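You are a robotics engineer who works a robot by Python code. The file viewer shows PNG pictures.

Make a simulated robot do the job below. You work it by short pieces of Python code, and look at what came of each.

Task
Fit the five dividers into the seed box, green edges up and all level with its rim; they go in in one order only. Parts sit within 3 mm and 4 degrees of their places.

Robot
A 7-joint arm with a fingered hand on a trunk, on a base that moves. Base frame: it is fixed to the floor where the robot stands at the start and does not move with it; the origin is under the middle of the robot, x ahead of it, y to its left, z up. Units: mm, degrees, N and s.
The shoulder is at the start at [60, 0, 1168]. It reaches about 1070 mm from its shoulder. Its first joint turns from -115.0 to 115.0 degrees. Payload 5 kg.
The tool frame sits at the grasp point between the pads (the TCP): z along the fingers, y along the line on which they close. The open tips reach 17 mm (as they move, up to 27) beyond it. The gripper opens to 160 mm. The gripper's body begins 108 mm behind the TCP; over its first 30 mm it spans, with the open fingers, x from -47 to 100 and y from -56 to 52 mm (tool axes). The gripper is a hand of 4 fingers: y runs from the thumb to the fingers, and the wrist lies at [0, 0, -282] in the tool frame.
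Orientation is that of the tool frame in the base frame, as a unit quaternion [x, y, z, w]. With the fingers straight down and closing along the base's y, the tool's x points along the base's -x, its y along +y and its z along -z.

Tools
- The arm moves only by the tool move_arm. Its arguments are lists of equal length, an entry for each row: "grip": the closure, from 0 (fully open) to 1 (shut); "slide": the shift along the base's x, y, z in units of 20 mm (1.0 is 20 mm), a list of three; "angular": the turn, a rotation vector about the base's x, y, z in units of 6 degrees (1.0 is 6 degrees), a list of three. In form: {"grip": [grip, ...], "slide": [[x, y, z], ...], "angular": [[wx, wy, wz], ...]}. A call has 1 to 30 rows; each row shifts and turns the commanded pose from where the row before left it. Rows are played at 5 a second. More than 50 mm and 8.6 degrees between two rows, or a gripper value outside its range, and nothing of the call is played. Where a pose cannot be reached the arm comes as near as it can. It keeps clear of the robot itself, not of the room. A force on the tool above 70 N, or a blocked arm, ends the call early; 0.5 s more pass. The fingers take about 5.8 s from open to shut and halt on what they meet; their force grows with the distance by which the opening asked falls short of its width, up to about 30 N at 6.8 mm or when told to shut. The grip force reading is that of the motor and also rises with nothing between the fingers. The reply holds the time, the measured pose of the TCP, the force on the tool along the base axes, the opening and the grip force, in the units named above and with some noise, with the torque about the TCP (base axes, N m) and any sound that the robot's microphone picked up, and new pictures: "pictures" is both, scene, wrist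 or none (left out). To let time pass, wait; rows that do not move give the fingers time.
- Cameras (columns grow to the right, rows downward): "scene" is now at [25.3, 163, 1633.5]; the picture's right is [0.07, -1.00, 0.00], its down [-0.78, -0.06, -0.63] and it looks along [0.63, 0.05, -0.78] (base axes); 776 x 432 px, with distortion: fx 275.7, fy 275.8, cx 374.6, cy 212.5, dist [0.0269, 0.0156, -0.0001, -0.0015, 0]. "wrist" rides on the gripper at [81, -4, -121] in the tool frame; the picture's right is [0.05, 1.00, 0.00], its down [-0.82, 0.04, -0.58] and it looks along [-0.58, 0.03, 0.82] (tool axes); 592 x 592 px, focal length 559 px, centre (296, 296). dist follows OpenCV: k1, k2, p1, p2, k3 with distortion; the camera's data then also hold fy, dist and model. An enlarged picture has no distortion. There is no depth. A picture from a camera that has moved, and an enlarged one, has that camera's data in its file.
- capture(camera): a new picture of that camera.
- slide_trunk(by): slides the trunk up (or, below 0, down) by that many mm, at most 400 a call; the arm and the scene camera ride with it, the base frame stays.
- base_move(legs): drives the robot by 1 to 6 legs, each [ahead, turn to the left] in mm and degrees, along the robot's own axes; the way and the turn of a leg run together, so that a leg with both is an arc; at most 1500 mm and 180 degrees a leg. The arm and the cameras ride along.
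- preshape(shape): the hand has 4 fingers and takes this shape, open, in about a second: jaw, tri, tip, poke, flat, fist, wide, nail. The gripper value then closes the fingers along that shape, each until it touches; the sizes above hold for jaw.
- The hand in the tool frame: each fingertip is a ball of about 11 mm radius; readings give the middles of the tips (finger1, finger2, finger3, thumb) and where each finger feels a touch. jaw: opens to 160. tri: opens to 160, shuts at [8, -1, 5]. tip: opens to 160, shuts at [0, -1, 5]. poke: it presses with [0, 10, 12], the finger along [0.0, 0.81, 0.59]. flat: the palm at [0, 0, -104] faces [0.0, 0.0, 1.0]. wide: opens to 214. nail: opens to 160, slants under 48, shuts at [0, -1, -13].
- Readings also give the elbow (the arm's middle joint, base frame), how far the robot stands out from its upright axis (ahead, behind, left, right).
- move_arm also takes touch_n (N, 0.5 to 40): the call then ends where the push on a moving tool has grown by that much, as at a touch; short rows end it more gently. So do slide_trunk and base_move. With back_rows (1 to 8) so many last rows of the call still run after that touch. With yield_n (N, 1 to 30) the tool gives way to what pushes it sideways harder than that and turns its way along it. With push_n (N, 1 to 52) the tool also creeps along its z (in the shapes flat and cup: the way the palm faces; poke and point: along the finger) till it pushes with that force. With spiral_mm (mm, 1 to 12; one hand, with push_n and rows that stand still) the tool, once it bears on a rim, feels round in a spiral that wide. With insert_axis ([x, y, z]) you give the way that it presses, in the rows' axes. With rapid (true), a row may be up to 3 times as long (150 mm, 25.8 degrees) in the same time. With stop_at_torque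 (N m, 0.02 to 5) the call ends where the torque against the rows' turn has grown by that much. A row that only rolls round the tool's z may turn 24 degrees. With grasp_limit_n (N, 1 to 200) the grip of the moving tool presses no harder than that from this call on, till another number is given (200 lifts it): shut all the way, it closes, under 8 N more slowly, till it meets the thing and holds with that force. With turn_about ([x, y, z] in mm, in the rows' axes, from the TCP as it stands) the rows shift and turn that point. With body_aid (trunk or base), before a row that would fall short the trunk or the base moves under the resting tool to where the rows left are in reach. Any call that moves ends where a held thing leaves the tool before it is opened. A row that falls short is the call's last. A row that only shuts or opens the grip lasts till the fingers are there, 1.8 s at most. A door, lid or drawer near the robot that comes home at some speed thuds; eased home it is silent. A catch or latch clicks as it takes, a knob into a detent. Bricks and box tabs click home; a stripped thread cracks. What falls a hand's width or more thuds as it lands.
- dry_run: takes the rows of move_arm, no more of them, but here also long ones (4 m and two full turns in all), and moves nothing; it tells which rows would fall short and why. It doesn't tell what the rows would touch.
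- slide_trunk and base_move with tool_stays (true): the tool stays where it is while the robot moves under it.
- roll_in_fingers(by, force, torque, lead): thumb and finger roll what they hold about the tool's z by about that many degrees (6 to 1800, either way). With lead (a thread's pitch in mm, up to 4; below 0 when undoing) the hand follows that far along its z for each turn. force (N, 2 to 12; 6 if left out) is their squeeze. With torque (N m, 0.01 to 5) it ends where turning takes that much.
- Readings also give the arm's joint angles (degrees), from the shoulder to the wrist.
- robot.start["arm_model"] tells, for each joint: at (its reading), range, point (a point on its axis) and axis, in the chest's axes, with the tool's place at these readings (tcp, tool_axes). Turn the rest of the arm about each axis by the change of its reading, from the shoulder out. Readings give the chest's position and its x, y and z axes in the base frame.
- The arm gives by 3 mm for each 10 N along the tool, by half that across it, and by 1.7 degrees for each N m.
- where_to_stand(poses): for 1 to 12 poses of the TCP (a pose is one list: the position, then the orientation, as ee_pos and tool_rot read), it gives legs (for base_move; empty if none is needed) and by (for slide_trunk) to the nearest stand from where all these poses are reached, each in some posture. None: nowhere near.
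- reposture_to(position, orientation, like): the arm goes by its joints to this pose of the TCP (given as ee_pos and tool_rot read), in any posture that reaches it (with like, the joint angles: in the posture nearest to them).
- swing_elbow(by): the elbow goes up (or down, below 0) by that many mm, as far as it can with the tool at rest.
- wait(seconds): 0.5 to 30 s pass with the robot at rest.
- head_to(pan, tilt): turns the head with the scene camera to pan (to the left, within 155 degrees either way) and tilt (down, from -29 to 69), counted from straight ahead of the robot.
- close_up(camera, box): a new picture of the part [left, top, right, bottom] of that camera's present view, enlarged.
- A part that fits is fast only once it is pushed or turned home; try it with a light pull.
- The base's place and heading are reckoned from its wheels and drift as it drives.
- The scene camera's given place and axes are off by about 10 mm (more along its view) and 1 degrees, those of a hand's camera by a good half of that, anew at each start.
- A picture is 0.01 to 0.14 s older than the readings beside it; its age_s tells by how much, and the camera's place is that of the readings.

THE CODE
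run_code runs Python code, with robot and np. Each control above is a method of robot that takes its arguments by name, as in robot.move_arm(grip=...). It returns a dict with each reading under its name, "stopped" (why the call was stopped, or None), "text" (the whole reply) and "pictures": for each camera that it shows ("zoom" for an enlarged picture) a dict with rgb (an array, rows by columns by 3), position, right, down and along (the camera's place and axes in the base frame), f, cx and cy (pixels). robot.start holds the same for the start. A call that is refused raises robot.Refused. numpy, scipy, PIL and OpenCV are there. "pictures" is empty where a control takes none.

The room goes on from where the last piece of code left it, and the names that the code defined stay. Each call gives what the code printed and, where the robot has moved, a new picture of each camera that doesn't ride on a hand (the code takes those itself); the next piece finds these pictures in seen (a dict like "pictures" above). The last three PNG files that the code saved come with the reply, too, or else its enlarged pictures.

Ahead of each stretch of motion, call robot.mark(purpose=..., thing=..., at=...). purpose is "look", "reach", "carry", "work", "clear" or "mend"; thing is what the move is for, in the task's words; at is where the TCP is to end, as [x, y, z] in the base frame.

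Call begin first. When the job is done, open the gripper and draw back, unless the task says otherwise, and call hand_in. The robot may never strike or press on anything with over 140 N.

Request:
begin()

```text
The code runs in /workdir/runs/start0.
time_s: 0.0
ee_pos: [468.4, 112.6, 1178.8]
tool_rot: [0.0, 1.0, -0.001, 0.0]
wrist_force: [0.6, -0.3, 1.2]
torque: [-0.03, -0.01, 0.0]
grip_width: 159.7
gripper_force: 0.1
shape: jaw
fingertips: [[30.3, 89.7, 6.1], [-0.4, 90.0, 7.4], [-29.7, 90.2, 7.7], [-0.3, -93.1, 3.8]]
joint angles: [-25.7, 0.1, -10.3, 109.3, -24.1, 83.7, -98.8]
elbow: [98.2, 13.3, 1552.9]
trunk travel left (down, up): [-777.0, 213.0]
robot x, y, heading: [-1.6, 4.2, 0.1]
stands out: [520.0, 302.0, 345.0, 345.0]
chest position: [0.1, 0.0, 1167.9]
chest axes: [[1.0, 0.0, 0.0], [0.0, 1.0, -0.0001], [0.0, 0.0001, 1.0]]
head pan, tilt: [4.2, 51.1]
at 0 s; pictures: scene
```

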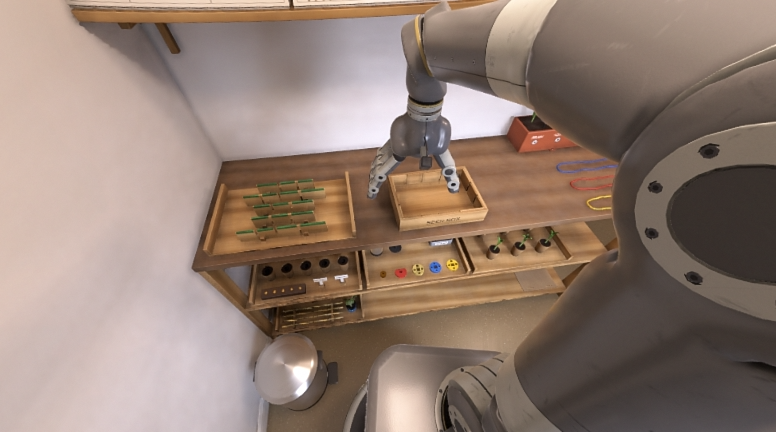

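```python
from PIL import Image
print(robot.start.keys())
print(robot.start['arm_model'])
s=robot.start['pictures']['scene']
print({k:v for k,v in s.items() if k!='rgb'})
r=robot.close_up(camera='scene',box=[200,160,360,260])
z1=r['pictures']['zoom']; print({k:v for k,v in z1.items() if k!='rgb'}, z1['rgb'].shape)
r=robot.close_up(camera='scene',box=[370,150,500,240])
z2=r['pictures']['zoom']
r=robot.capture(camera='wrist')
w=r['pictures']['wrist'];print({k:v for k,v in w.items() if k!='rgb'})
Image.fromarray(z1['rgb']).save('z1.png');Image.fromarray(z2['rgb']).save('z2.png');Image.fromarray(w['rgb']).save('w.png')
```

```text
dict_keys(['stopped', 'text', 'time_s', 'ee_pos', 'tool_rot', 'wrist_force', 'torque', 'grip_width', 'gripper_force', 'shape', 'fingertips', 'joint angles', 'elbow', 'trunk travel left (down, up)', 'robot x, y, heading', 'stands out', 'chest position', 'chest axes', 'head pan, tilt', 'pictures', 'arm_model'])
{'at': [-25.68, 0.12, -10.33, 109.32, -24.11, 83.68, -98.78], 'range': [[-112.0, 112.0], [-18.0, 155.0], [-147.0, 147.0], [2.0, 147.0], [-164.0, 164.0], [-164.0, 164.0], [-172.0, 172.0]], 'point': [[60.0, -0.1, -99.9], [60.0, -0.1, 0.1], [60.2, 0.0, 116.1], [98.8, 10.7, 386.9], [225.9, 45.5, 382.3], [469.0, 112.2, 293.4], [469.0, 112.2, 223.4]], 'axis': [[0.0, 0.0001, -1.0], [-0.4333, 0.9013, 0.0001], [0.0018, 0.0008, 1.0], [-0.2647, 0.9643, -0.0003], [0.9094, 0.2495, -0.3327], [0.1322, 0.8558, -0.5001], [0.0, 0.0, -1.0]], 'slides': [False, False, False, False, False, False, False], 'tcp': [469.0, 112.3, 11.6], 'tool_axes': [[-1.0, 0.0001, 0.0], [0.0001, 1.0, 0.0], [0.0, 0.0, -1.0]]}
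{'position': array([  25.3,  163. , 1633.5]), 'right': array([ 7.380e-02, -9.973e-01,  1.000e-04]), 'down': array([-0.7763, -0.0575, -0.6277]), 'along': array([ 0.626 ,  0.0462, -0.7784]), 'f': 275.7, 'cx': 374.6, 'cy': 212.5, 'fy': 275.8, 'dist': array([ 0.0269,  0.0156, -0.0001, -0.0015,  0.    ]), 'model': 'radial', 'age_s': 0.029}
{'position': array([  25.3,  163. , 1633.5]), 'right': array([ 7.380e-02, -9.973e-01,  1.000e-04]), 'down': array([-0.7763, -0.0575, -0.6277]), 'along': array([ 0.626 ,  0.0462, -0.7784]), 'f': 1204.0, 'cx': 795.0, 'cy': 228.7, 'age_s': 0.029} (436, 776, 3)
{'position': array([ 387.2,  106.5, 1301.1]), 'right': array([-5.240e-02,  9.987e-01,  1.000e-04]), 'down': array([0.815 , 0.0427, 0.5778]), 'along': array([ 0.5771,  0.0304, -0.8161]), 'f': 559.4, 'cx': 296.0, 'cy': 296.0, 'age_s': 0.042}
at 0 s; pictures: z1.png, z2.png, w.png
```

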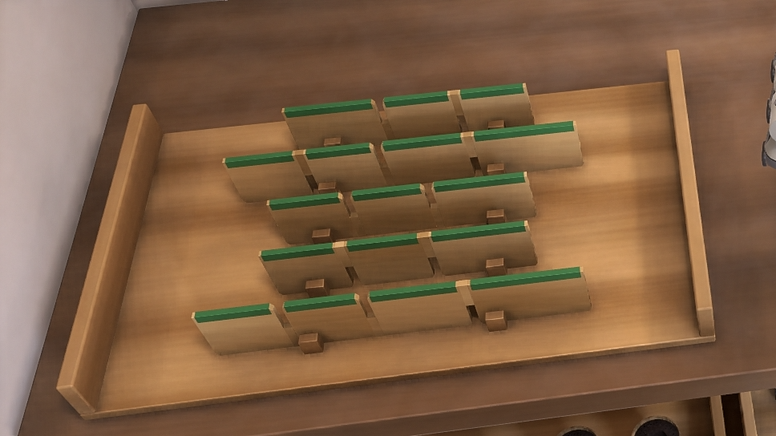

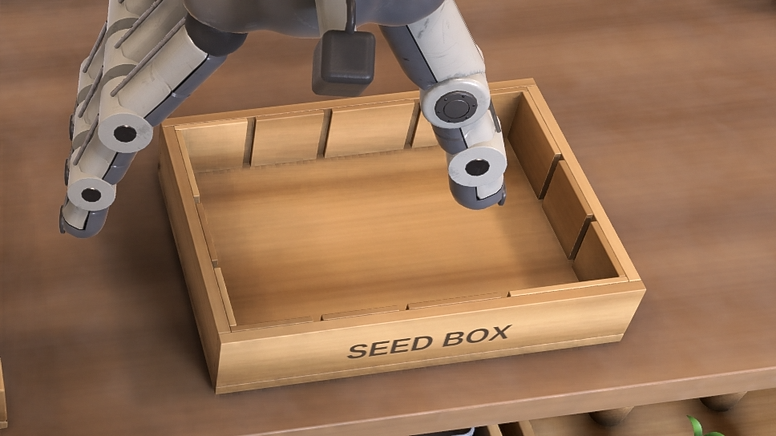

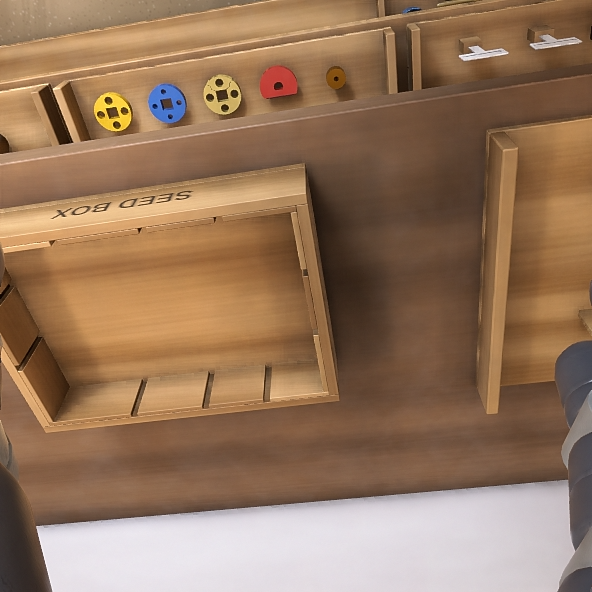

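```python
import cv2
def zoom(cam,box,name=None):
    r=robot.close_up(camera=cam,box=box)
    z=r['pictures']['zoom']
    if name: Image.fromarray(z['rgb']).save(name)
    return z
za=zoom('scene',[232,172,332,248],'za.png')
print(za['rgb'].shape,za['f'])
zb=zoom('scene',[235,190,290,245],'zb.png')
zc=zoom('scene',[275,175,335,240],'zc.png')
print(zb['rgb'].shape,zb['f'])
```

```text
(436, 776, 3) 1585.2
(436, 776, 3) 2194.8
at 0 s; pictures: za.png, zb.png, zc.png
```

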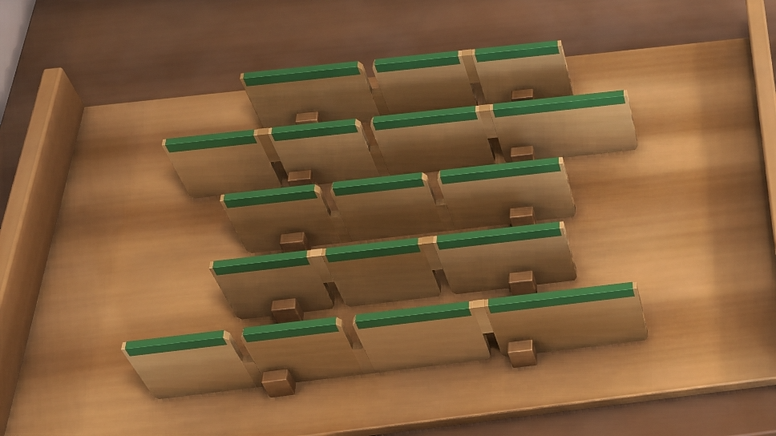

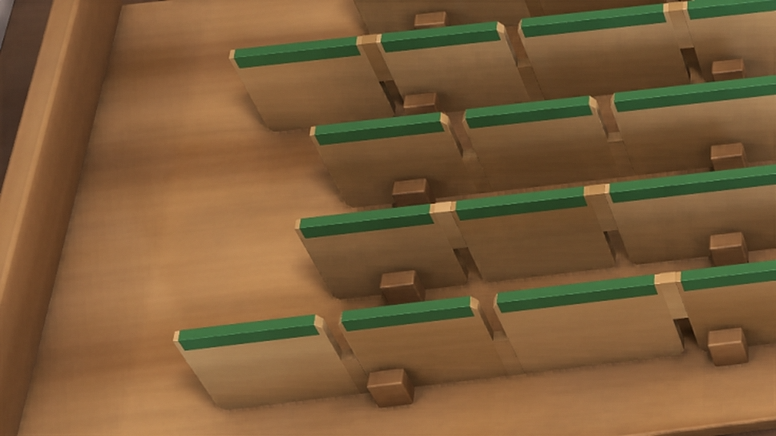

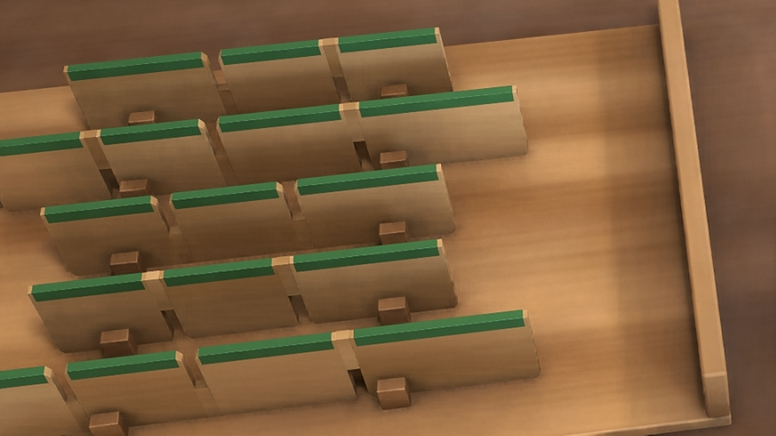

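```python
def ray(p,u,v):
    if 'dist' in p:
        K=np.array([[p['f'],0,p['cx']],[0,p['fy'],p['cy']],[0,0,1]])
        xy=cv2.undistortPoints(np.array([[[u,v]]],float),K,np.array(p['dist']))[0,0]
    else:
        xy=np.array([(u-p['cx'])/p['f'],(v-p['cy'])/p['f']])
    d=xy[0]*np.array(p['right'])+xy[1]*np.array(p['down'])+np.array(p['along'])
    return np.array(p['position'],float),d/np.linalg.norm(d)
def proj(p,P):
    P=np.atleast_2d(P)-np.array(p['position'])
    x=P@p['right'];y=P@p['down'];z=P@p['along']
    return np.stack([p['cx']+p['f']*x/z,p['cy']+p['f']*y/z],-1)
def tri(rs):
    A=np.zeros((3,3));b=np.zeros(3)
    for o,d in rs:
        M=np.eye(3)-np.outer(d,d);A+=M;b+=M@o
    X=np.linalg.solve(A,b)
    return X,[float(np.linalg.norm(np.cross(X-o,d))) for o,d in rs]
def onz(p,u,v,z):
    o,d=ray(p,u,v);return o+d*(z-o[2])/d[2]
wa=zoom('wrist',[170,140,370,420],'wa.png')
wb=zoom('wrist',[0,190,250,440],'wb.png')
sb=zoom('scene',[380,160,492,232],'sb.png')
for q in (wa,wb,sb):print(q['rgb'].shape,q['f'],q['cx'],q['cy'])
for a,b in [((161,119),(339,401)),((533,78),(46,432)),((219,337),(307,195))]:
    print(tri([ray(z2,*a),ray(w,*b)]))
```

```text
(592, 592, 3) 1182.6 351.0 329.8
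(592, 592, 3) 1324.6 700.9 251.0
(436, 776, 3) 1672.8 16.4 317.8
(array([777.72126092, 168.56888868, 923.27238091]), [2.026819170885365, 2.026819170885342])
(array([ 833.43116765, -118.01847262,  930.14311429]), [5.022546903346413, 5.022546903346349])
(array([548.78185846, 122.69535098, 954.60563283]), [0.2780845596156237, 0.2780845596156444])
at 0 s; pictures: wa.png, wb.png, sb.png
```

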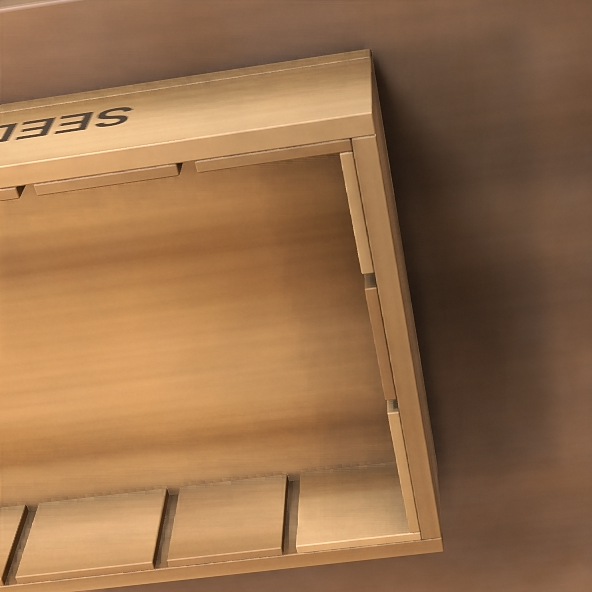

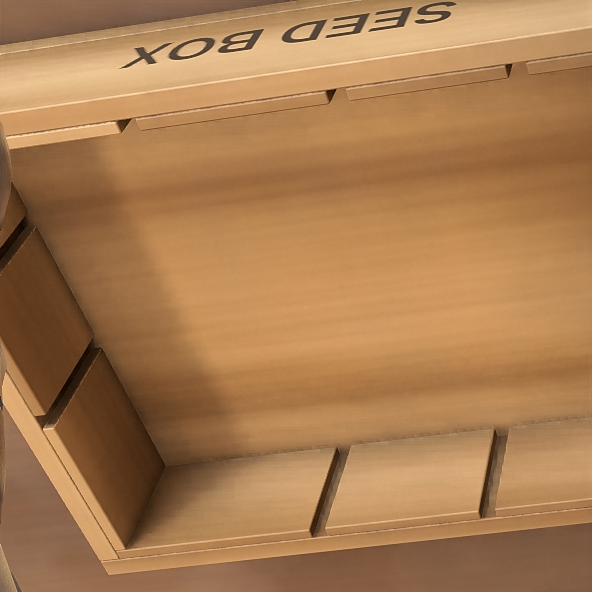

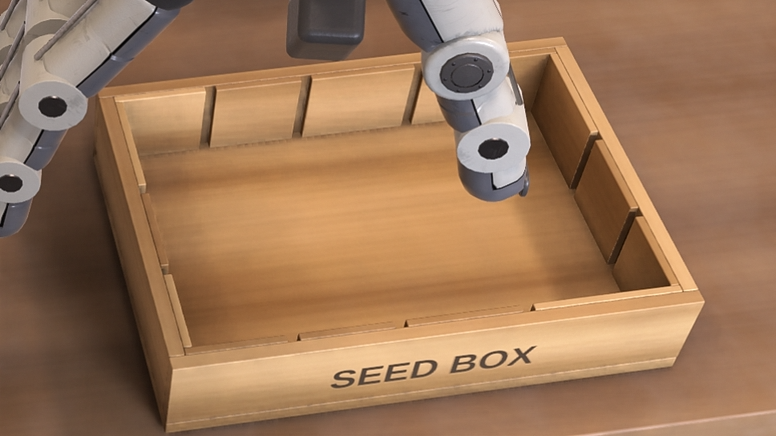

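```python
np.set_printoptions(precision=1,suppress=True,linewidth=150)
for z in (900,920,940,960):
    S={'FL':onz(sb,98,88,z),'FR':onz(sb,563,37,z),'NR':onz(sb,705,301,z),'NL':onz(sb,173,369,z)}
    W={'FL':onz(wa,443,551,z),'FR':onz(wb,108,574,z),'NL':onz(wa,373,113,z)}
    print(z,S,W,sep='\n')
    print(' S',np.linalg.norm(S['FL']-S['FR']),np.linalg.norm(S['NL']-S['NR']),np.linalg.norm(S['FL']-S['NL']),np.linalg.norm(S['FR']-S['NR']))
    print(' W',np.linalg.norm(W['FL']-W['FR']),np.linalg.norm(W['FL']-W['NL']))
z=930
dv={1:[(123,343),(236,330),(347,315),(479,301),(637,283)],2:[(210,263),(316,251),(428,238),(564,223)],3:[(221,196),(325,183),(433,172),(563,158)],4:[(163,141),(262,130),(366,118),(485,106),(628,91)],5:[(241,74),(368,61),(467,51),(561,41)]}
for k,v in dv.items():
    P=np.array([onz(za,*a,z) for a in v]);print(k,P.tolist() and P,np.linalg.norm(np.diff(P,axis=0),axis=1),np.linalg.norm(P[0]-P[-1]))
L=[onz(wa,*a,z) for a in [(352,138),(376,280),(398,405),(420,540)]];print(np.array(L),np.linalg.norm(np.diff(L,axis=0),axis=1))
```

```text
900
{'FL': array([805.5, 168.8, 900. ]), 'FR': array([ 875.9, -131.3,  900. ]), 'NR': array([ 656.3, -182.6,  900. ]), 'NL': array([585.5, 118. , 900. ])}
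{'FL': array([798.2, 172.3, 900. ]), 'FR': array([ 862. , -134.8,  900. ]), 'NL': array([572.8, 124.4, 900. ])}
 S 308.2141654808917 308.82927200877776 225.8003830481244 225.48655935846236
 W 313.60946929804425 230.38024236713812
920
{'FL': array([784.2, 168.6, 920. ]), 'FR': array([ 852.7, -123.3,  920. ]), 'NR': array([ 639.1, -173.2,  920. ]), 'NL': array([570.2, 119.2, 920. ])}
{'FL': array([777.7, 169. , 920. ]), 'FR': array([ 838.3, -122.8,  920. ]), 'NL': array([563.6, 123.5, 920. ])}
 S 299.81023458843384 300.40856929551865 219.6435900543104 219.33832324780207
 W 297.9719988768004 218.89282065847996
940
{'FL': array([763. , 168.5, 940. ]), 'FR': array([ 829.5, -115.2,  940. ]), 'NR': array([ 621.9, -163.7,  940. ]), 'NL': array([554.9, 120.5, 940. ])}
{'FL': array([757.2, 165.7, 940. ]), 'FR': array([ 814.6, -110.7,  940. ]), 'NL': array([554.3, 122.6, 940. ])}
 S 291.406303695976 291.9878665822595 213.4867970604965 213.19008713714186
 W 282.33452845555655 207.405398949822
960
{'FL': array([741.7, 168.3, 960. ]), 'FR': array([ 806.3, -107.2,  960. ]), 'NR': array([ 604.7, -154.3,  960. ]), 'NL': array([539.7, 121.7, 960. ])}
{'FL': array([736.7, 162.4, 960. ]), 'FR': array([791. , -98.7, 960. ]), 'NL': array([545.1, 121.7, 960. ])}
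 S 283.00237280351814 283.5671638690004 207.33000406668262 207.04185102648174
 W 266.6970580343128 195.91797724116373
1 [[482.8 625.8 930. ]
 [495.7 567.9 930. ]
 [510.  510.8 930. ]
 [524.7 441.2 930. ]
 [543.4 356.6 930. ]] [59.3 58.9 71.2 86.6] 275.9058108461883
2 [[539.6 598.2 930. ]
 [552.4 541.6 930. ]
 [566.3 481.  930. ]
 [582.9 406.3 930. ]] [58.1 62.1 76.6] 196.80291924675205
3 [[588.1 609.2 930. ]
 [602.3 552.  930. ]
 [615.4 491.3 930. ]
 [631.9 417.4 930. ]] [58.9 62.1 75.7] 196.7267685724442
4 [[627.6 658.8 930. ]
 [640.7 602.7 930. ]
 [654.9 543.2 930. ]
 [670.1 473.8 930. ]
 [689.  389.3 930. ]] [57.6 61.2 71.  86.6] 276.3808575514079
5 [[685.7 631.3 930. ]
 [702.7 556.1 930. ]
 [715.9 496.7 930. ]
 [729.1 439.7 930. ]] [77.1 60.9 58.5] 196.4681626330894
[[568.7 116.4 930. ]
 [626.4 128.5 930. ]
 [685.7 141.2 930. ]
 [761.2 156.6 930. ]] [59.  60.6 77. ]
at 0 s; pictures: none, as the robot has not moved
```

```python
import time
from scipy.spatial.transform import Rotation as Rot
R0=np.diag([-1.,1,-1])
def Rt(psi): return Rot.from_euler('z',psi,degrees=True).as_matrix()@R0
def Q(psi): return Rot.from_matrix(Rt(psi)).as_quat().tolist()
poses=[[720,542,910]+Q(-77.5),[720,542,1010]+Q(-77.5),[520,498,910]+Q(-77.5),[730,-55,910]+Q(12.5),[700,75,910]+Q(-167.5),[700,75,1010]+Q(-167.5),[680,-12,910]+Q(-77.5),[740,0,1010]+Q(-77.5)]
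print(robot.where_to_stand(poses=poses)['text'])
for q in (w,wa,wb): print(q['position'].tolist(),q['along'].tolist(),q['right'].tolist())
print('table edge',[onz(s,*a,858) for a in [(193,267),(400,243),(612,213),(222,161),(505,135)]])
for zz in (250,300,350,400): print('base',zz,[onz(s,*a,zz) for a in [(400,345),(500,352),(370,375),(365,425)]])
print('bin',onz(s,285,368,300),onz(s,335,372,20),'leg',onz(s,275,338,0), 'lowshelf',onz(s,365,320,150),onz(s,563,293,150))
t=time.time();zz=zoom('wrist',[250,320,350,420],'t.png');print(time.time()-t,zz['f'],zz['cx'],zz['cy'])
```

```text
legs: [[225.0, 0.0]]
by: 0.0
[387.2, 106.5, 1301.1] [0.5771, 0.0304, -0.8161] [-0.0524, 0.9987, 0.0001]
[387.2, 106.5, 1301.1] [0.5771, 0.0304, -0.8161] [-0.0524, 0.9987, 0.0001]
[387.2, 106.5, 1301.1] [0.5771, 0.0304, -0.8161] [-0.0524, 0.9987, 0.0001]
table edge [array([393.5, 748.7, 858. ]), array([525.6, 115.4, 858. ]), array([ 708.5, -626.2,  858. ]), array([878.2, 867. , 858. ]), array([1152.5, -359. ,  858. ])]
base 250 [array([362. ,  69.5, 250. ]), array([ 369.8, -382.7,  250. ]), array([233.7, 197.6, 250. ]), array([ 66.5, 202.7, 250. ])]
base 300 [array([349.9,  72.9, 300. ]), array([ 357.4, -363. ,  300. ]), array([226.1, 196.4, 300. ]), array([ 65.1, 201.3, 300. ])]
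base 350 [array([337.7,  76.3, 350. ]), array([ 344.9, -343.3,  350. ]), array([218.6, 195.1, 350. ]), array([ 63.6, 199.9, 350. ])]
base 400 [array([325.5,  79.6, 400. ]), array([ 332.5, -323.6,  400. ]), array([211.1, 193.9, 400. ]), array([ 62.1, 198.4, 400. ])]
bin [227.5 557.  300. ] [268.9 382.1  20. ] leg [410.9 742.    0. ] lowshelf [493.  247.5 150. ] [ 726.  -829.6  150. ]
1.1390800476074219 3311.4 272.3 -142.1
at 0 s; pictures: scene, t.png
```

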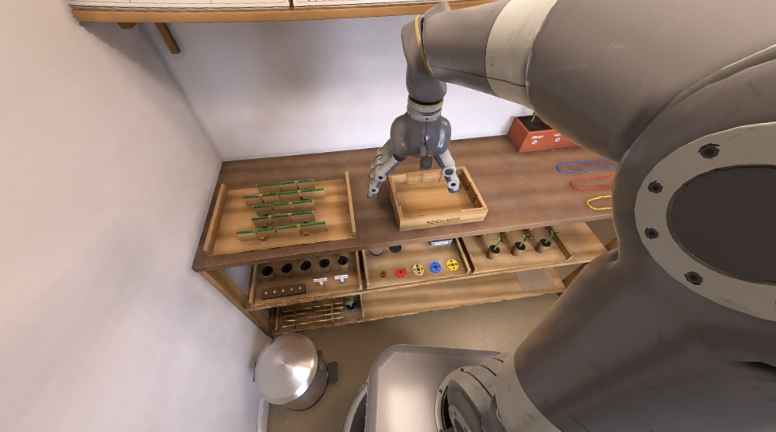

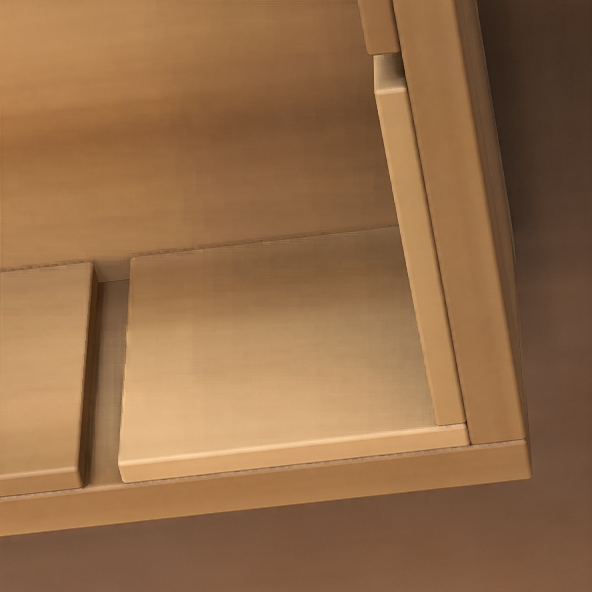

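```python
def mosaic(cam,box,scale,state=None):
    # compose enlarged pictures to one pinhole picture (continuous pixel coords: index+0.5)
    W,H=(592,592) if cam=='wrist' else (776,436)
    tw,th=W/scale,H/scale
    nx=int(np.ceil((box[2]-box[0]-4)/(tw-4)-1e-6));ny=int(np.ceil((box[3]-box[1]-4)/(th-4)-1e-6))
    xs=np.linspace(box[0],box[2]-tw,nx) if nx>1 else [box[0]]
    ys=np.linspace(box[1],box[3]-th,ny) if ny>1 else [box[1]]
    T=[zoom(cam,[float(x),float(y),float(min(x+tw,W)),float(min(y+th,592 if cam=='wrist' else 432))]) for y in ys for x in xs]
    f=T[0]['f']
    ex=np.array([[-t['cx']/t['f'],-t['cy']/t['f'],(t['rgb'].shape[1]-t['cx'])/t['f'],(t['rgb'].shape[0]-t['cy'])/t['f']] for t in T])
    x0,y0=ex[:,0].min(),ex[:,1].min();x1,y1=ex[:,2].max(),ex[:,3].max()
    w_,h_=int(round((x1-x0)*f)),int(round((y1-y0)*f));cx,cy=-x0*f,-y0*f
    acc=np.zeros((h_,w_,3),np.float32);ws=np.zeros((h_,w_),np.float32)
    for t in T:
        k=f/t['f'];M=np.array([[k,0,cx-k*t['cx']+0.5*k-0.5],[0,k,cy-k*t['cy']+0.5*k-0.5]])
        hh,ww=t['rgb'].shape[:2]
        wt=np.minimum(np.minimum(np.arange(hh),np.arange(hh)[::-1])[:,None],np.minimum(np.arange(ww),np.arange(ww)[::-1])[None]).astype(np.float32).clip(0,8)
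        a=cv2.warpAffine(t['rgb'].astype(np.float32),M,(w_,h_),flags=cv2.INTER_LINEAR,borderMode=cv2.BORDER_REPLICATE);b=cv2.warpAffine(wt,M,(w_,h_))
        acc+=a*b[...,None];ws+=b
    out={k:T[0][k] for k in ('position','right','down','along')}
    out.update(rgb=(acc/np.maximum(ws,1e-6)[...,None]).clip(0,255).astype(np.uint8),f=f,cx=cx,cy=cy,cam=cam,state=state)
    return out
st0={k:v for k,v in robot.start.items() if k!='pictures'}
W0=mosaic('wrist',[0,150,370,445],4,st0)
S0=mosaic('scene',[225,158,495,246],6,st0)
print(W0['rgb'].shape,S0['rgb'].shape)
Image.fromarray(W0['rgb']).save('W0.png');Image.fromarray(S0['rgb']).save('S0.png')
zz=zoom('scene',[240,260,546,432],'t.png')
```

```text
(1180, 1480, 3) (528, 1615, 3)
at 0 s; pictures: W0.png, S0.png, t.png
```

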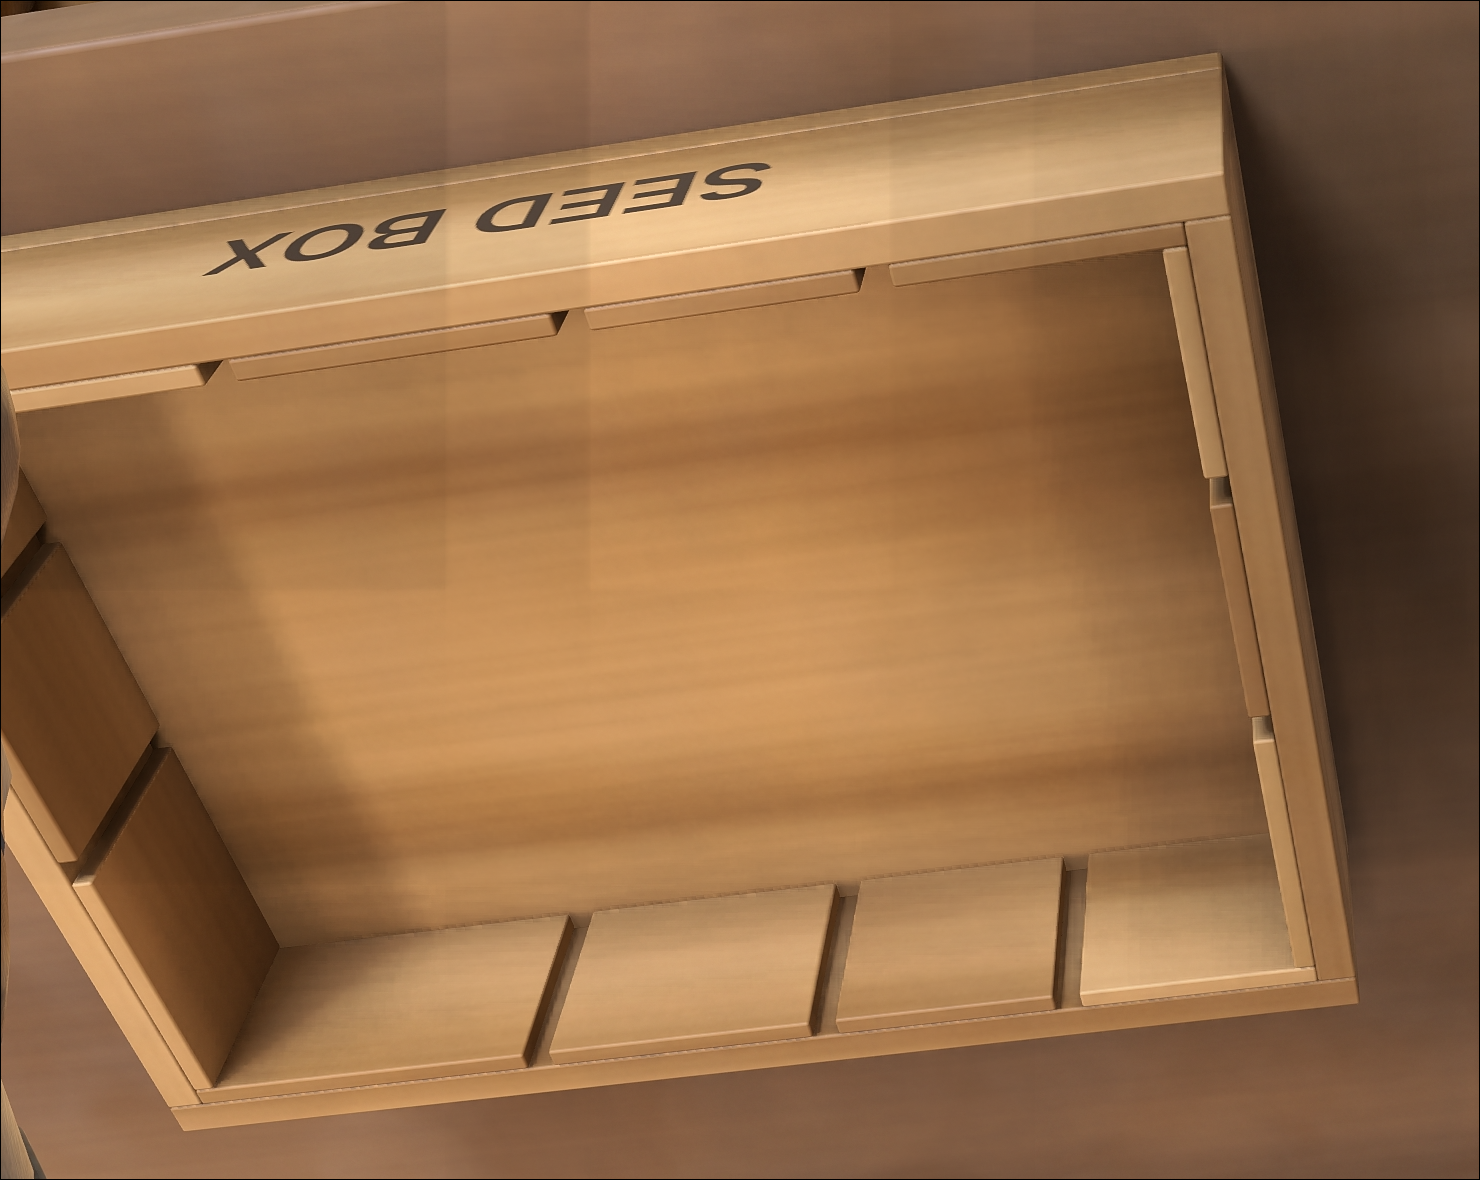

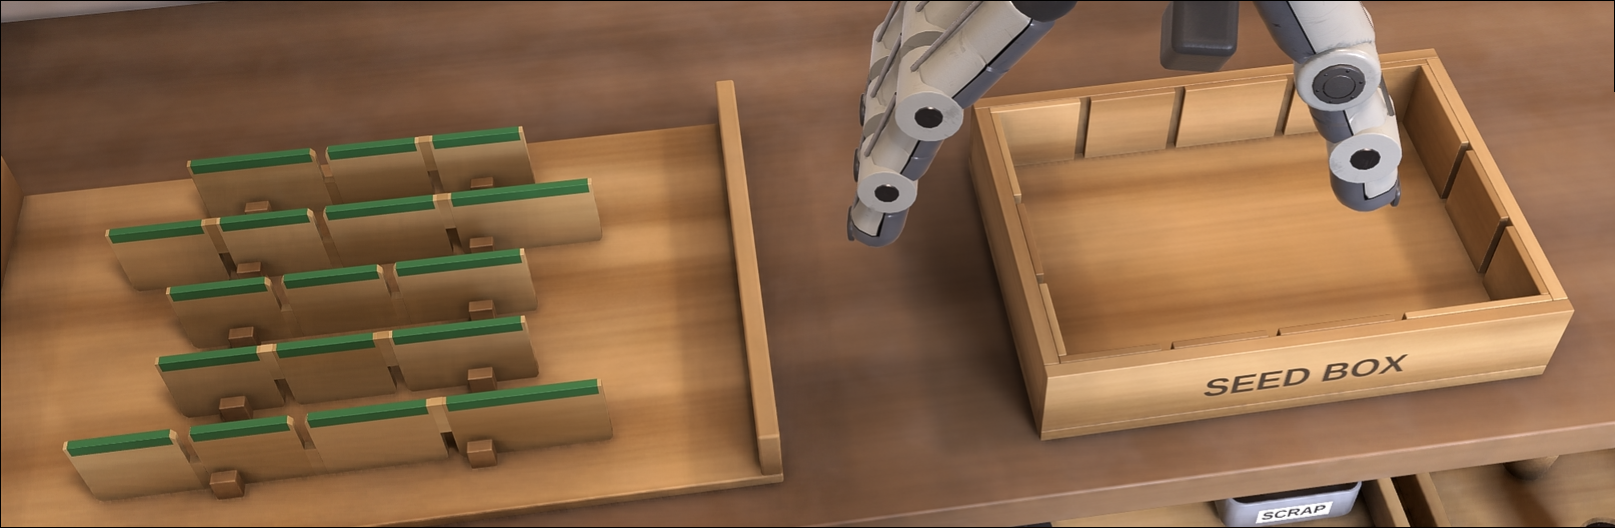

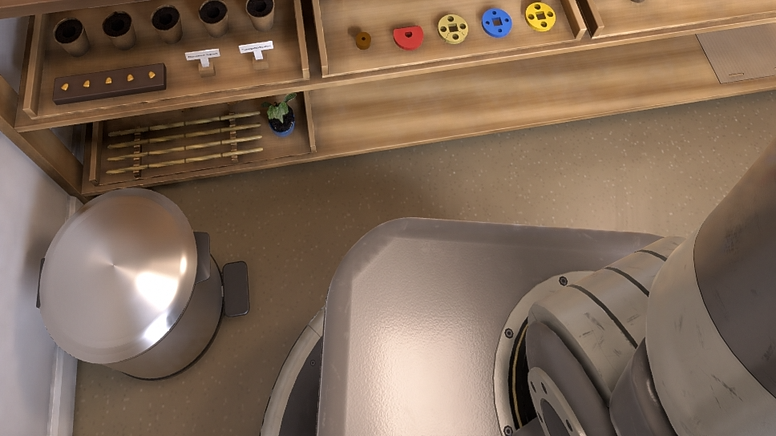

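```python
def state(r): return {k:v for k,v in r.items() if k!='pictures'}
robot.mark(purpose='reach',thing='first divider (short, both notches up)',at=[585,250,1179])
r=robot.base_move(legs=[[165,15]])
print(r['text']);st=state(r)
s1=r['pictures']['scene']
w1=robot.capture(camera='wrist');print(w1['text']);w1=w1['pictures']['wrist']
Image.fromarray(w1['rgb']).save('w.png')
```

```text
time_s: 1.7
ee_pos: [585.6, 251.0, 1179.4]
tool_rot: [-0.129, 0.992, 0.0, -0.001]
wrist_force: [-0.1, -0.2, -0.2]
torque: [0.0, 0.04, 0.01]
grip_width: 159.7
gripper_force: 0.0
shape: jaw
fingertips: [[29.7, 90.0, 6.3], [0.5, 90.4, 6.0], [-29.7, 90.3, 5.4], [-0.3, -93.1, 3.8]]
joint angles: [-25.7, 0.2, -10.3, 109.3, -24.1, 83.7, -98.8]
elbow: [253.2, 58.8, 1556.8]
trunk travel left (down, up): [-777.0, 213.0]
robot x, y, heading: [162.9, 19.6, 14.7]
stands out: [521.0, 302.0, 345.0, 345.0]
chest position: [162.4, 21.9, 1168.5]
chest axes: [[0.9664, 0.257, -0.0007], [-0.257, 0.9664, -0.0001], [0.0006, 0.0003, 1.0]]
head pan, tilt: [4.2, 51.1]
taken
at 2 s; pictures: scene, w.png
```

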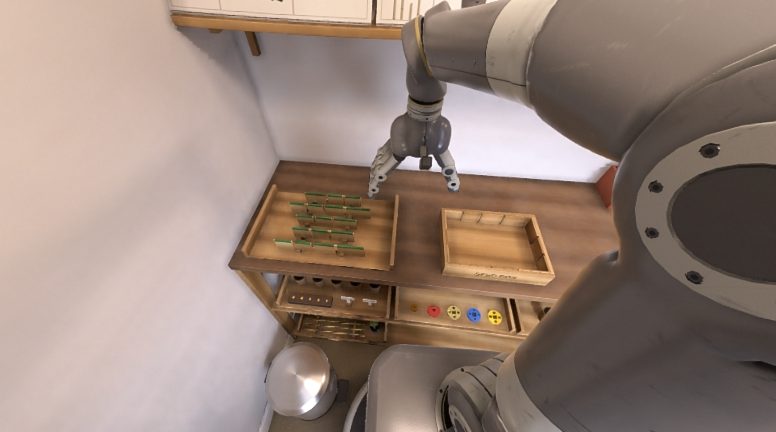

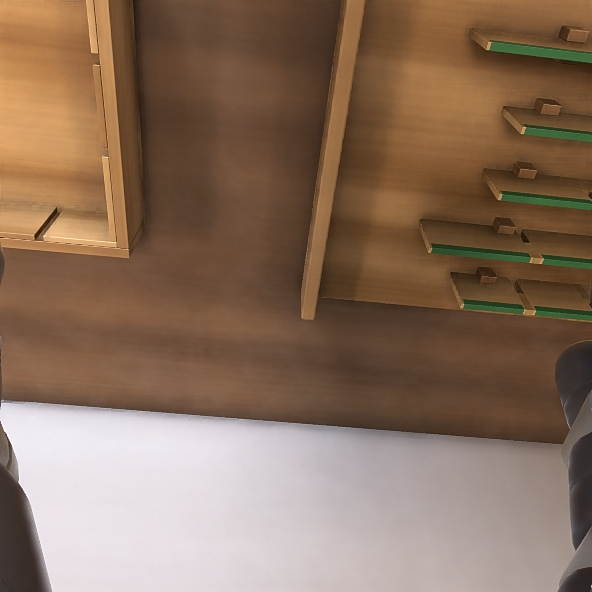

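```python
st1=st
W1=mosaic('wrist',[0,0,592,330],3.2,st1)
S1=mosaic('scene',[265,182,562,292],6,st1)
print(W1['rgb'].shape,S1['rgb'].shape)
Image.fromarray(W1['rgb']).save('W1.png');Image.fromarray(S1['rgb']).save('S1.png')
for V in (W0,W1):
    Rr=Rot.from_quat(V['state']['tool_rot']).as_matrix()
    print(Rr.T@(V['position']-np.array(V['state']['ee_pos'])), np.round(Rr.T@np.array([V['right'],V['down'],V['along']]).T,4).T.tolist())
print('shelf',tri([ray(s,80,23),ray(s1,177,27)]),tri([ray(s,175,53),ray(s1,257,55)]),tri([ray(s,292,8),ray(s1,375,24)]))
```

```text
(1056, 1894, 3) (659, 1774, 3)
[  81.2   -6.3 -122.3] [[0.0524, 0.9987, -0.0021], [-0.815, 0.0415, -0.5779], [-0.5771, 0.032, 0.816]]
[  81.5   -5.3 -120.2] [[0.0523, 0.9986, 0.0025], [-0.8143, 0.0441, -0.5786], [-0.578, 0.0283, 0.8156]]
shelf (array([ 669.5,  822.4, 1402.1]), [0.7997907069217112, 0.7997907069214997]) (array([ 909.2,  841.9, 1258.1]), [1.149456117315985, 1.1494561173156879]) (array([ 814.1,  418.1, 1414.4]), [1.1607832522188666, 1.1607832522188672])
at 2 s; pictures: W1.png, S1.png
```

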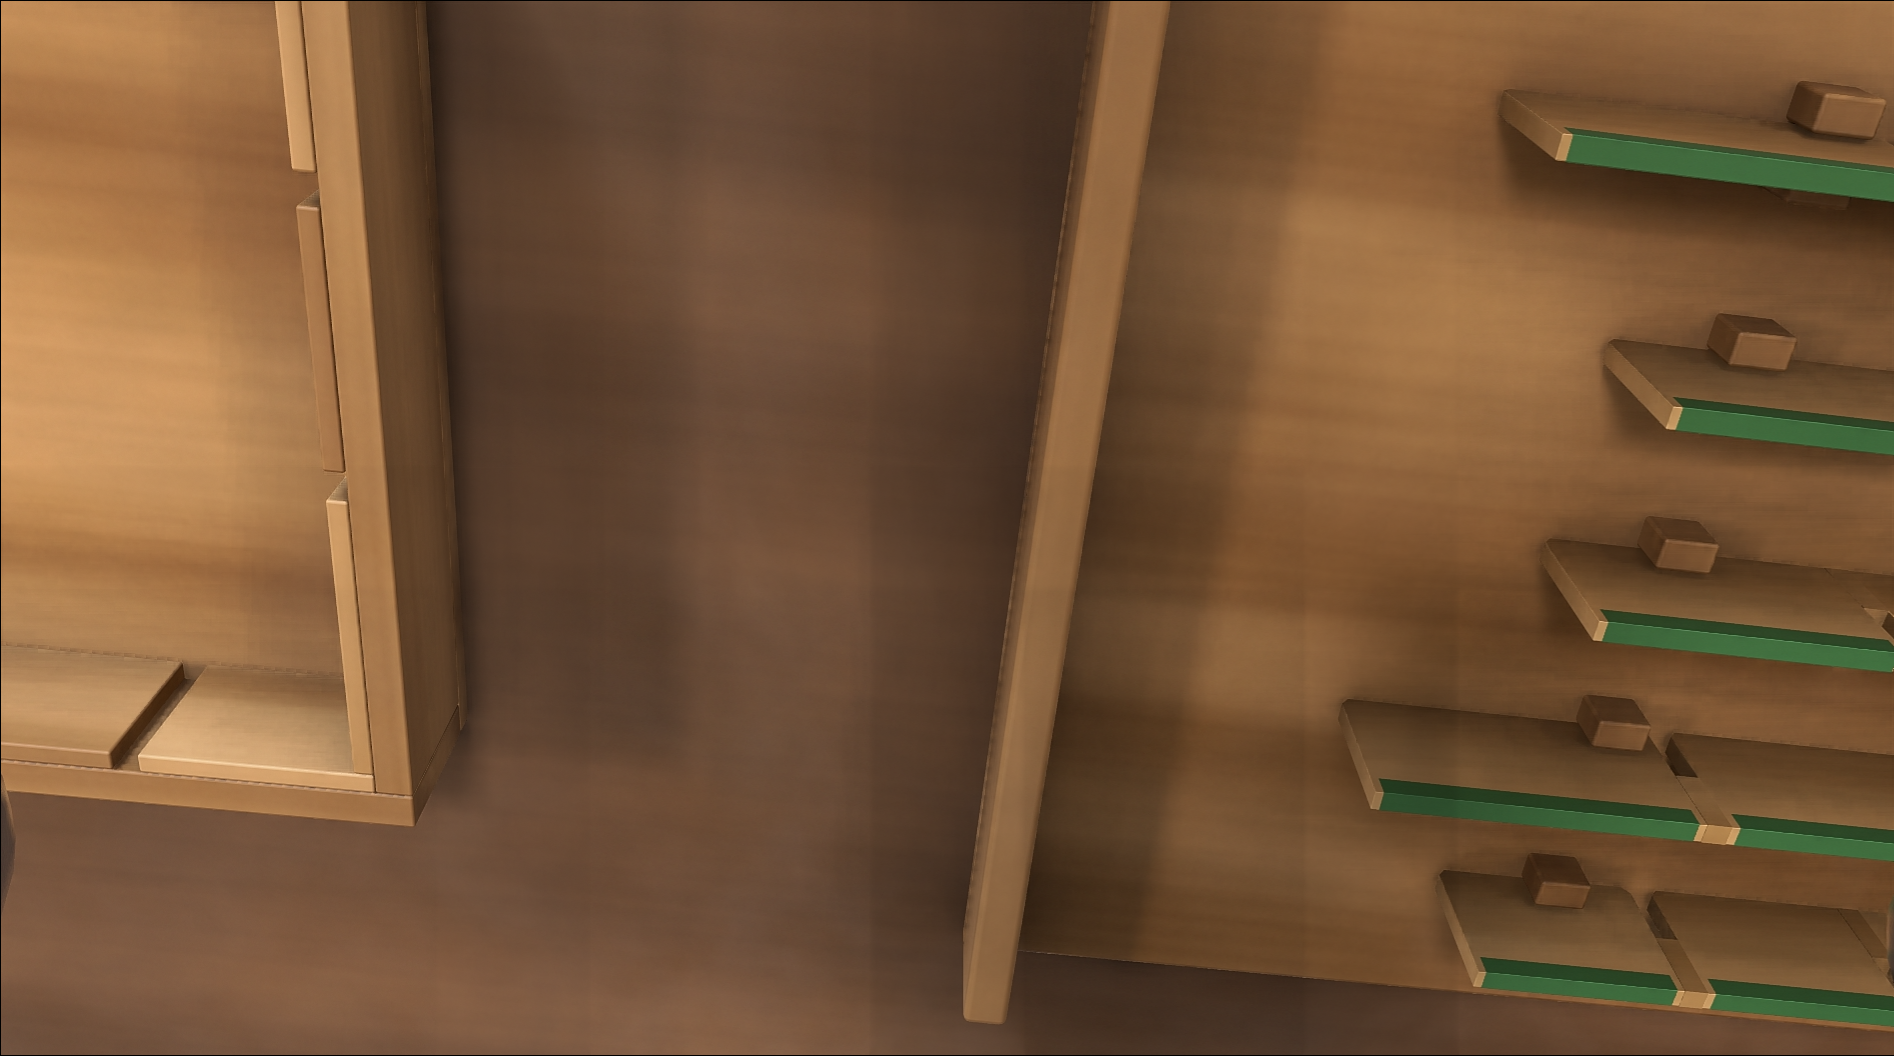

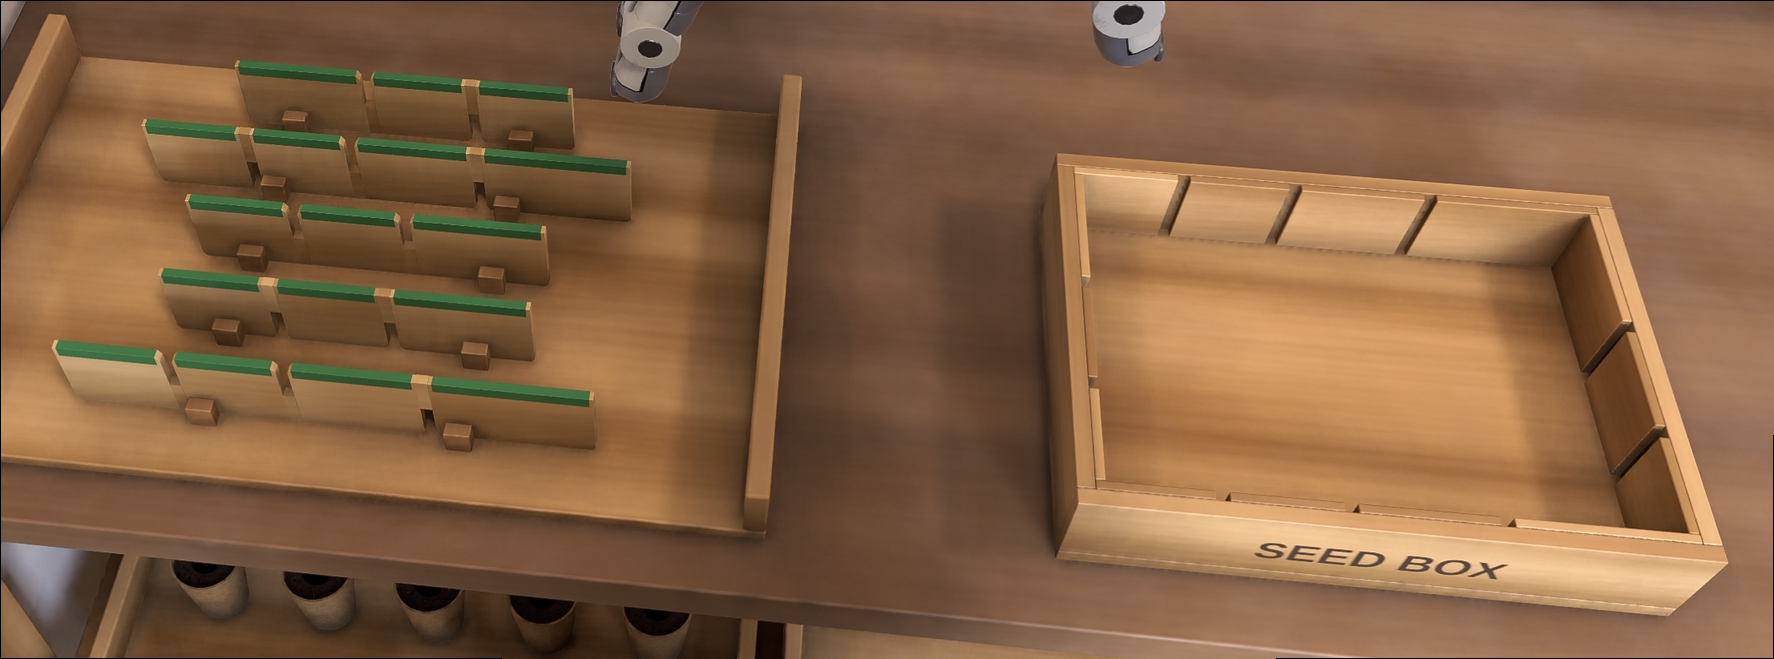

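```python
from scipy.optimize import least_squares
def Rz(d): 
    c,s_=np.cos(np.radians(d)),np.sin(np.radians(d));return np.array([[c,-s_,0],[s_,c,0],[0,0,1.]])
def Rv(v): return cv2.Rodrigues(np.radians(np.array(v,float)))[0]
PAR={};PRI={}
def addp(n,v,sig,mean=None):
    PAR[n]=np.atleast_1d(np.array(v,float));PRI[n]=(PAR[n].copy() if mean is None else np.atleast_1d(np.array(mean,float)),np.ones(len(PAR[n]))*sig)
addp('wrist',[0]*6,np.array([3,3,4,.35,.35,.35]));addp('scene',[0]*6,np.array([6,6,10,.6,.6,.6]))
addp('odo',[0,0,0],np.array([3,3,.5]))
addp('box',[715,0,915,12.5],np.array([50,50,50,10]))
addp('AB',[100,140],20);addp('t',10,3);addp('l',5,2);addp('g',6.8,2);addp('H',48,10);addp('Hb',56,10)
addp('ga',[-40,22],10);addp('gb',[81,20,-52],10)
addp('dz',915,50);addp('cl',0.5,0.5)
for i,(x,y) in enumerate([(522,497),(571,508),(621,520),(670,531),(720,542)]): addp('D%d'%(i+1),[x,y,12.5,0],np.array([30,30,5,1.5]))
def camR(V):
    M=np.array([V['right'],V['down'],V['along']]).T
    U,_,Vt=np.linalg.svd(M);return U@Vt
def campose(V,P):
    if '_R' not in V: V['_R']=camR(V)
    e=P[V['cam']];R=V['_R'];p=np.array(V['position'])+R@e[:3];R=R@Rv(e[3:])
    if V.get('jit') in P:
        j=P[V['jit']];p=p+j[:3];R=Rv(j[3:])@R
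    if V.get('stage')==0:
        Ro=Rz(P['odo'][2]);p=Ro@p+np.r_[P['odo'][:2],0];R=Ro@R
    return p,R
def pr(V,P,X):
    p,R=campose(V,P);c=(np.atleast_2d(X)-p)@R
    return np.stack([V['cx']+V['f']*c[:,0]/c[:,2],V['cy']+V['f']*c[:,1]/c[:,2]],-1)
def bw(P,X,key='box'): return np.atleast_2d(X)@Rz(P[key][3]).T+P[key][:3]
def dlen(P,i): return (P['AB'][1] if i in(1,4) else P['AB'][0])-P['cl'][0]
def dw(P,i,X):
    d=P['D%d'%i];return np.atleast_2d(X)@(Rz(d[2])@Rv([0,d[3],0])).T+np.r_[d[:2],P['dz'][0]]
sg={'F':1,'N':-1,'L':1,'R':-1}
def named(P,n):
    A,B=P['AB'];t=P['t'][0];l=P['l'][0];g=P['g'][0];H=P['H'][0]
    k=n[0]
    if k in('o','i','l','f','b'):
        e={'o':t,'i':0,'l':-l,'f':-l,'b':t}[k];z={'f':-H,'b':-P['Hb'][0]}.get(k,0)
        return bw(P,[sg[n[1][0]]*(A+e),sg[n[1][1]]*(B+e),z])[0]
    if k=='gF': return bw(P,[A,P['gb'][n[1]]+n[2]*g/2,0])[0]
    if k=='gFb': return bw(P,[A-l,P['gb'][n[1]]+n[2]*g/2,-H])[0]
    if k=='gL': return bw(P,[P['ga'][n[1]]+n[2]*g/2,B,0])[0]
    if k=='D': return dw(P,n[1],[0,n[2]*dlen(P,n[1]),0])[0]
W0['stage']=0;S0['stage']=0
OBS=[]
def ob(V,L): 
    for n,uv in L: OBS.append((V,n,np.array(uv,float)+0.5))
ob(W0,[(('o','FL'),(1360,1003)),(('o','FR'),(184,1131)),(('o','NL'),(1223,173)),(('i','NL'),(1185,222)),(('i','FL'),(1317,981)),(('i','FR'),(202,1104)),(('f','FR'),(281,947)),(('l','FR'),(215,1087)),(('l','FL'),(1294,967)),(('l','NL'),(1163,250)),(('b','NL'),(1220,53)),
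 (('gF',0,-1),(1058,1009)),(('gF',0,1),(1082,1006)),(('gF',1,-1),(815,1035)),(('gF',1,1),(839,1032)),(('gF',2,-1),(529,1067)),(('gF',2,1),(554,1064)),
 (('gFb',0,-1),(1063,857)),(('gFb',0,1),(1088,854)),(('gFb',1,-1),(834,884)),(('gFb',1,1),(861,881)),(('gFb',2,-1),(567,914)),(('gFb',2,1),(594,911)),
 (('gL',0,-1),(1226,477)),(('gL',0,1),(1231,503)),(('gL',1,-1),(1269,715)),(('gL',1,1),(1273,738))])
ob(S1,[(('o','FL'),(1057,153)),(('o','FR'),(1609,197)),(('o','NR'),(1728,562)),(('o','NL'),(1078,502)),(('i','FL'),(1074,166)),(('i','FR'),(1596,207)),(('i','NR'),(1703,544)),(('i','NL'),(1096,488)),(('b','NL'),(1057,557)),(('b','NR'),(1670,615)),(('f','FR'),(1551,267))])
ob(S0,[(('o','FL'),(970,100)),(('o','FR'),(1433,49)),(('o','NR'),(1574,310)),(('o','NL'),(1046,377)),(('b','NL'),(1041,439)),(('b','NR'),(1542,376))])
for i,(a,b) in enumerate([((54,343),(595,395)),((159,271),(532,305)),((187,196),(547,228)),((143,122),(631,163)),((236,63),(573,91))]): ob(S1,[(('D',i+1,1),a),(('D',i+1,-1),b)])
for i,(a,b) in enumerate([((64,445),(601,382)),((156,359),(526,318)),((167,290),(524,252)),((106,232),(591,181)),((188,162),(523,129))]): ob(S0,[(('D',i+1,1),a),(('D',i+1,-1),b)])
ob(W1,[(('o','FL'),(414,826)),(('i','FL'),(375,793)),(('l','FL'),(353,773)),(('gL',0,-1),(315,171)),(('gL',0,1),(319,206)),(('gL',1,-1),(345,471)),(('gL',1,1),(348,501)),(('gF',0,-1),(113,768)),(('gF',0,1),(139,771)),(('gFb',0,-1),(181,662)),(('gFb',0,1),(208,665))])
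for i,a in enumerate([(1560,146),(1670,416),(1597,630),(1374,800),(1476,978)]): ob(W1,[(('D',i+1,-1),a)])
def solve(resf,keys=None,loss='soft_l1',show=True):
    keys=keys or list(PAR);x0=np.concatenate([PAR[k] for k in keys]);idx=np.cumsum([0]+[len(PAR[k]) for k in keys])
    def un(x):
        P=dict(PAR);P.update({k:x[idx[i]:idx[i+1]] for i,k in enumerate(keys)});return P
    def f(x):
        P=un(x);r=resf(P)
        if loss: r=np.sign(r)*np.sqrt(2*(np.sqrt(1+r*r)-1))
        return np.concatenate([r]+[(P[k]-PRI[k][0])/PRI[k][1] for k in keys])
    o=least_squares(f,x0,method='lm',diff_step=None);PAR.update({k:np.array(v) for k,v in un(o.x).items()})
    sd=np.sqrt(np.diag(np.linalg.inv(o.jac.T@o.jac)))
    if show:
        for i,k in enumerate(keys): print(k,np.round(PAR[k],2).tolist(),'+-',np.round(sd[idx[i]:idx[i+1]],2).tolist())
    return o
def ptres(P): return np.concatenate([(pr(V,P,named(P,n))[0]-uv)/1.2 for V,n,uv in OBS])
o=solve(ptres)
rr=ptres(PAR).reshape(-1,2)*1.2;print(np.sqrt((rr**2).mean()),[(OBS[i][1],rr[i]) for i in np.argsort(-np.abs(rr).max(1))[:6]])
```

```text
wrist [-2.02, 1.54, -0.51, 0.3, -0.05, -0.58] +- [2.68, 2.65, 3.71, 0.09, 0.17, 0.23]
scene [-5.71, 5.78, 4.82, 0.08, 0.38, 0.55] +- [3.14, 3.05, 6.41, 0.11, 0.19, 0.22]
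odo [-3.09, 1.36, -0.08] +- [1.69, 1.68, 0.05]
box [695.61, -0.49, 923.43, 12.49] +- [4.6, 4.42, 6.38, 0.28]
AB [99.26, 138.96] +- [1.29, 1.8]
t [8.84] +- [0.16]
l [4.85] +- [0.14]
g [6.54] +- [0.16]
H [48.55] +- [0.67]
Hb [57.46] +- [0.91]
ga [-39.84, 21.75] +- [0.55, 0.33]
gb [79.62, 19.99, -51.63] +- [1.04, 0.34, 0.7]
dz [922.58] +- [6.43]
cl [0.68] +- [0.25]
D1 [513.03, 492.41, 12.05, 0.0] +- [3.28, 4.09, 0.31, 1.5]
D2 [561.75, 502.55, 11.89, 0.0] +- [3.54, 4.23, 0.35, 1.5]
D3 [610.47, 513.1, 11.84, 0.0] +- [3.89, 4.39, 0.36, 1.5]
D4 [658.95, 523.6, 11.96, 0.0] +- [4.3, 4.54, 0.33, 1.5]
D5 [707.75, 533.69, 11.69, 0.0] +- [4.77, 4.72, 0.39, 1.5]
0.7890264674366866 [(('b', 'NR'), array([ 0. , -3.1])), (('o', 'FL'), array([ 2.1, -0.6])), (('gL', 0, -1), array([ 1.9, -1.5])), (('gF', 0, -1), array([-1.7, -0.1])), (('o', 'NL'), array([ 1.7, -0.3])), (('o', 'FL'), array([-1.7, -0.4]))]
at 2 s; pictures: none, as the robot has not moved
```

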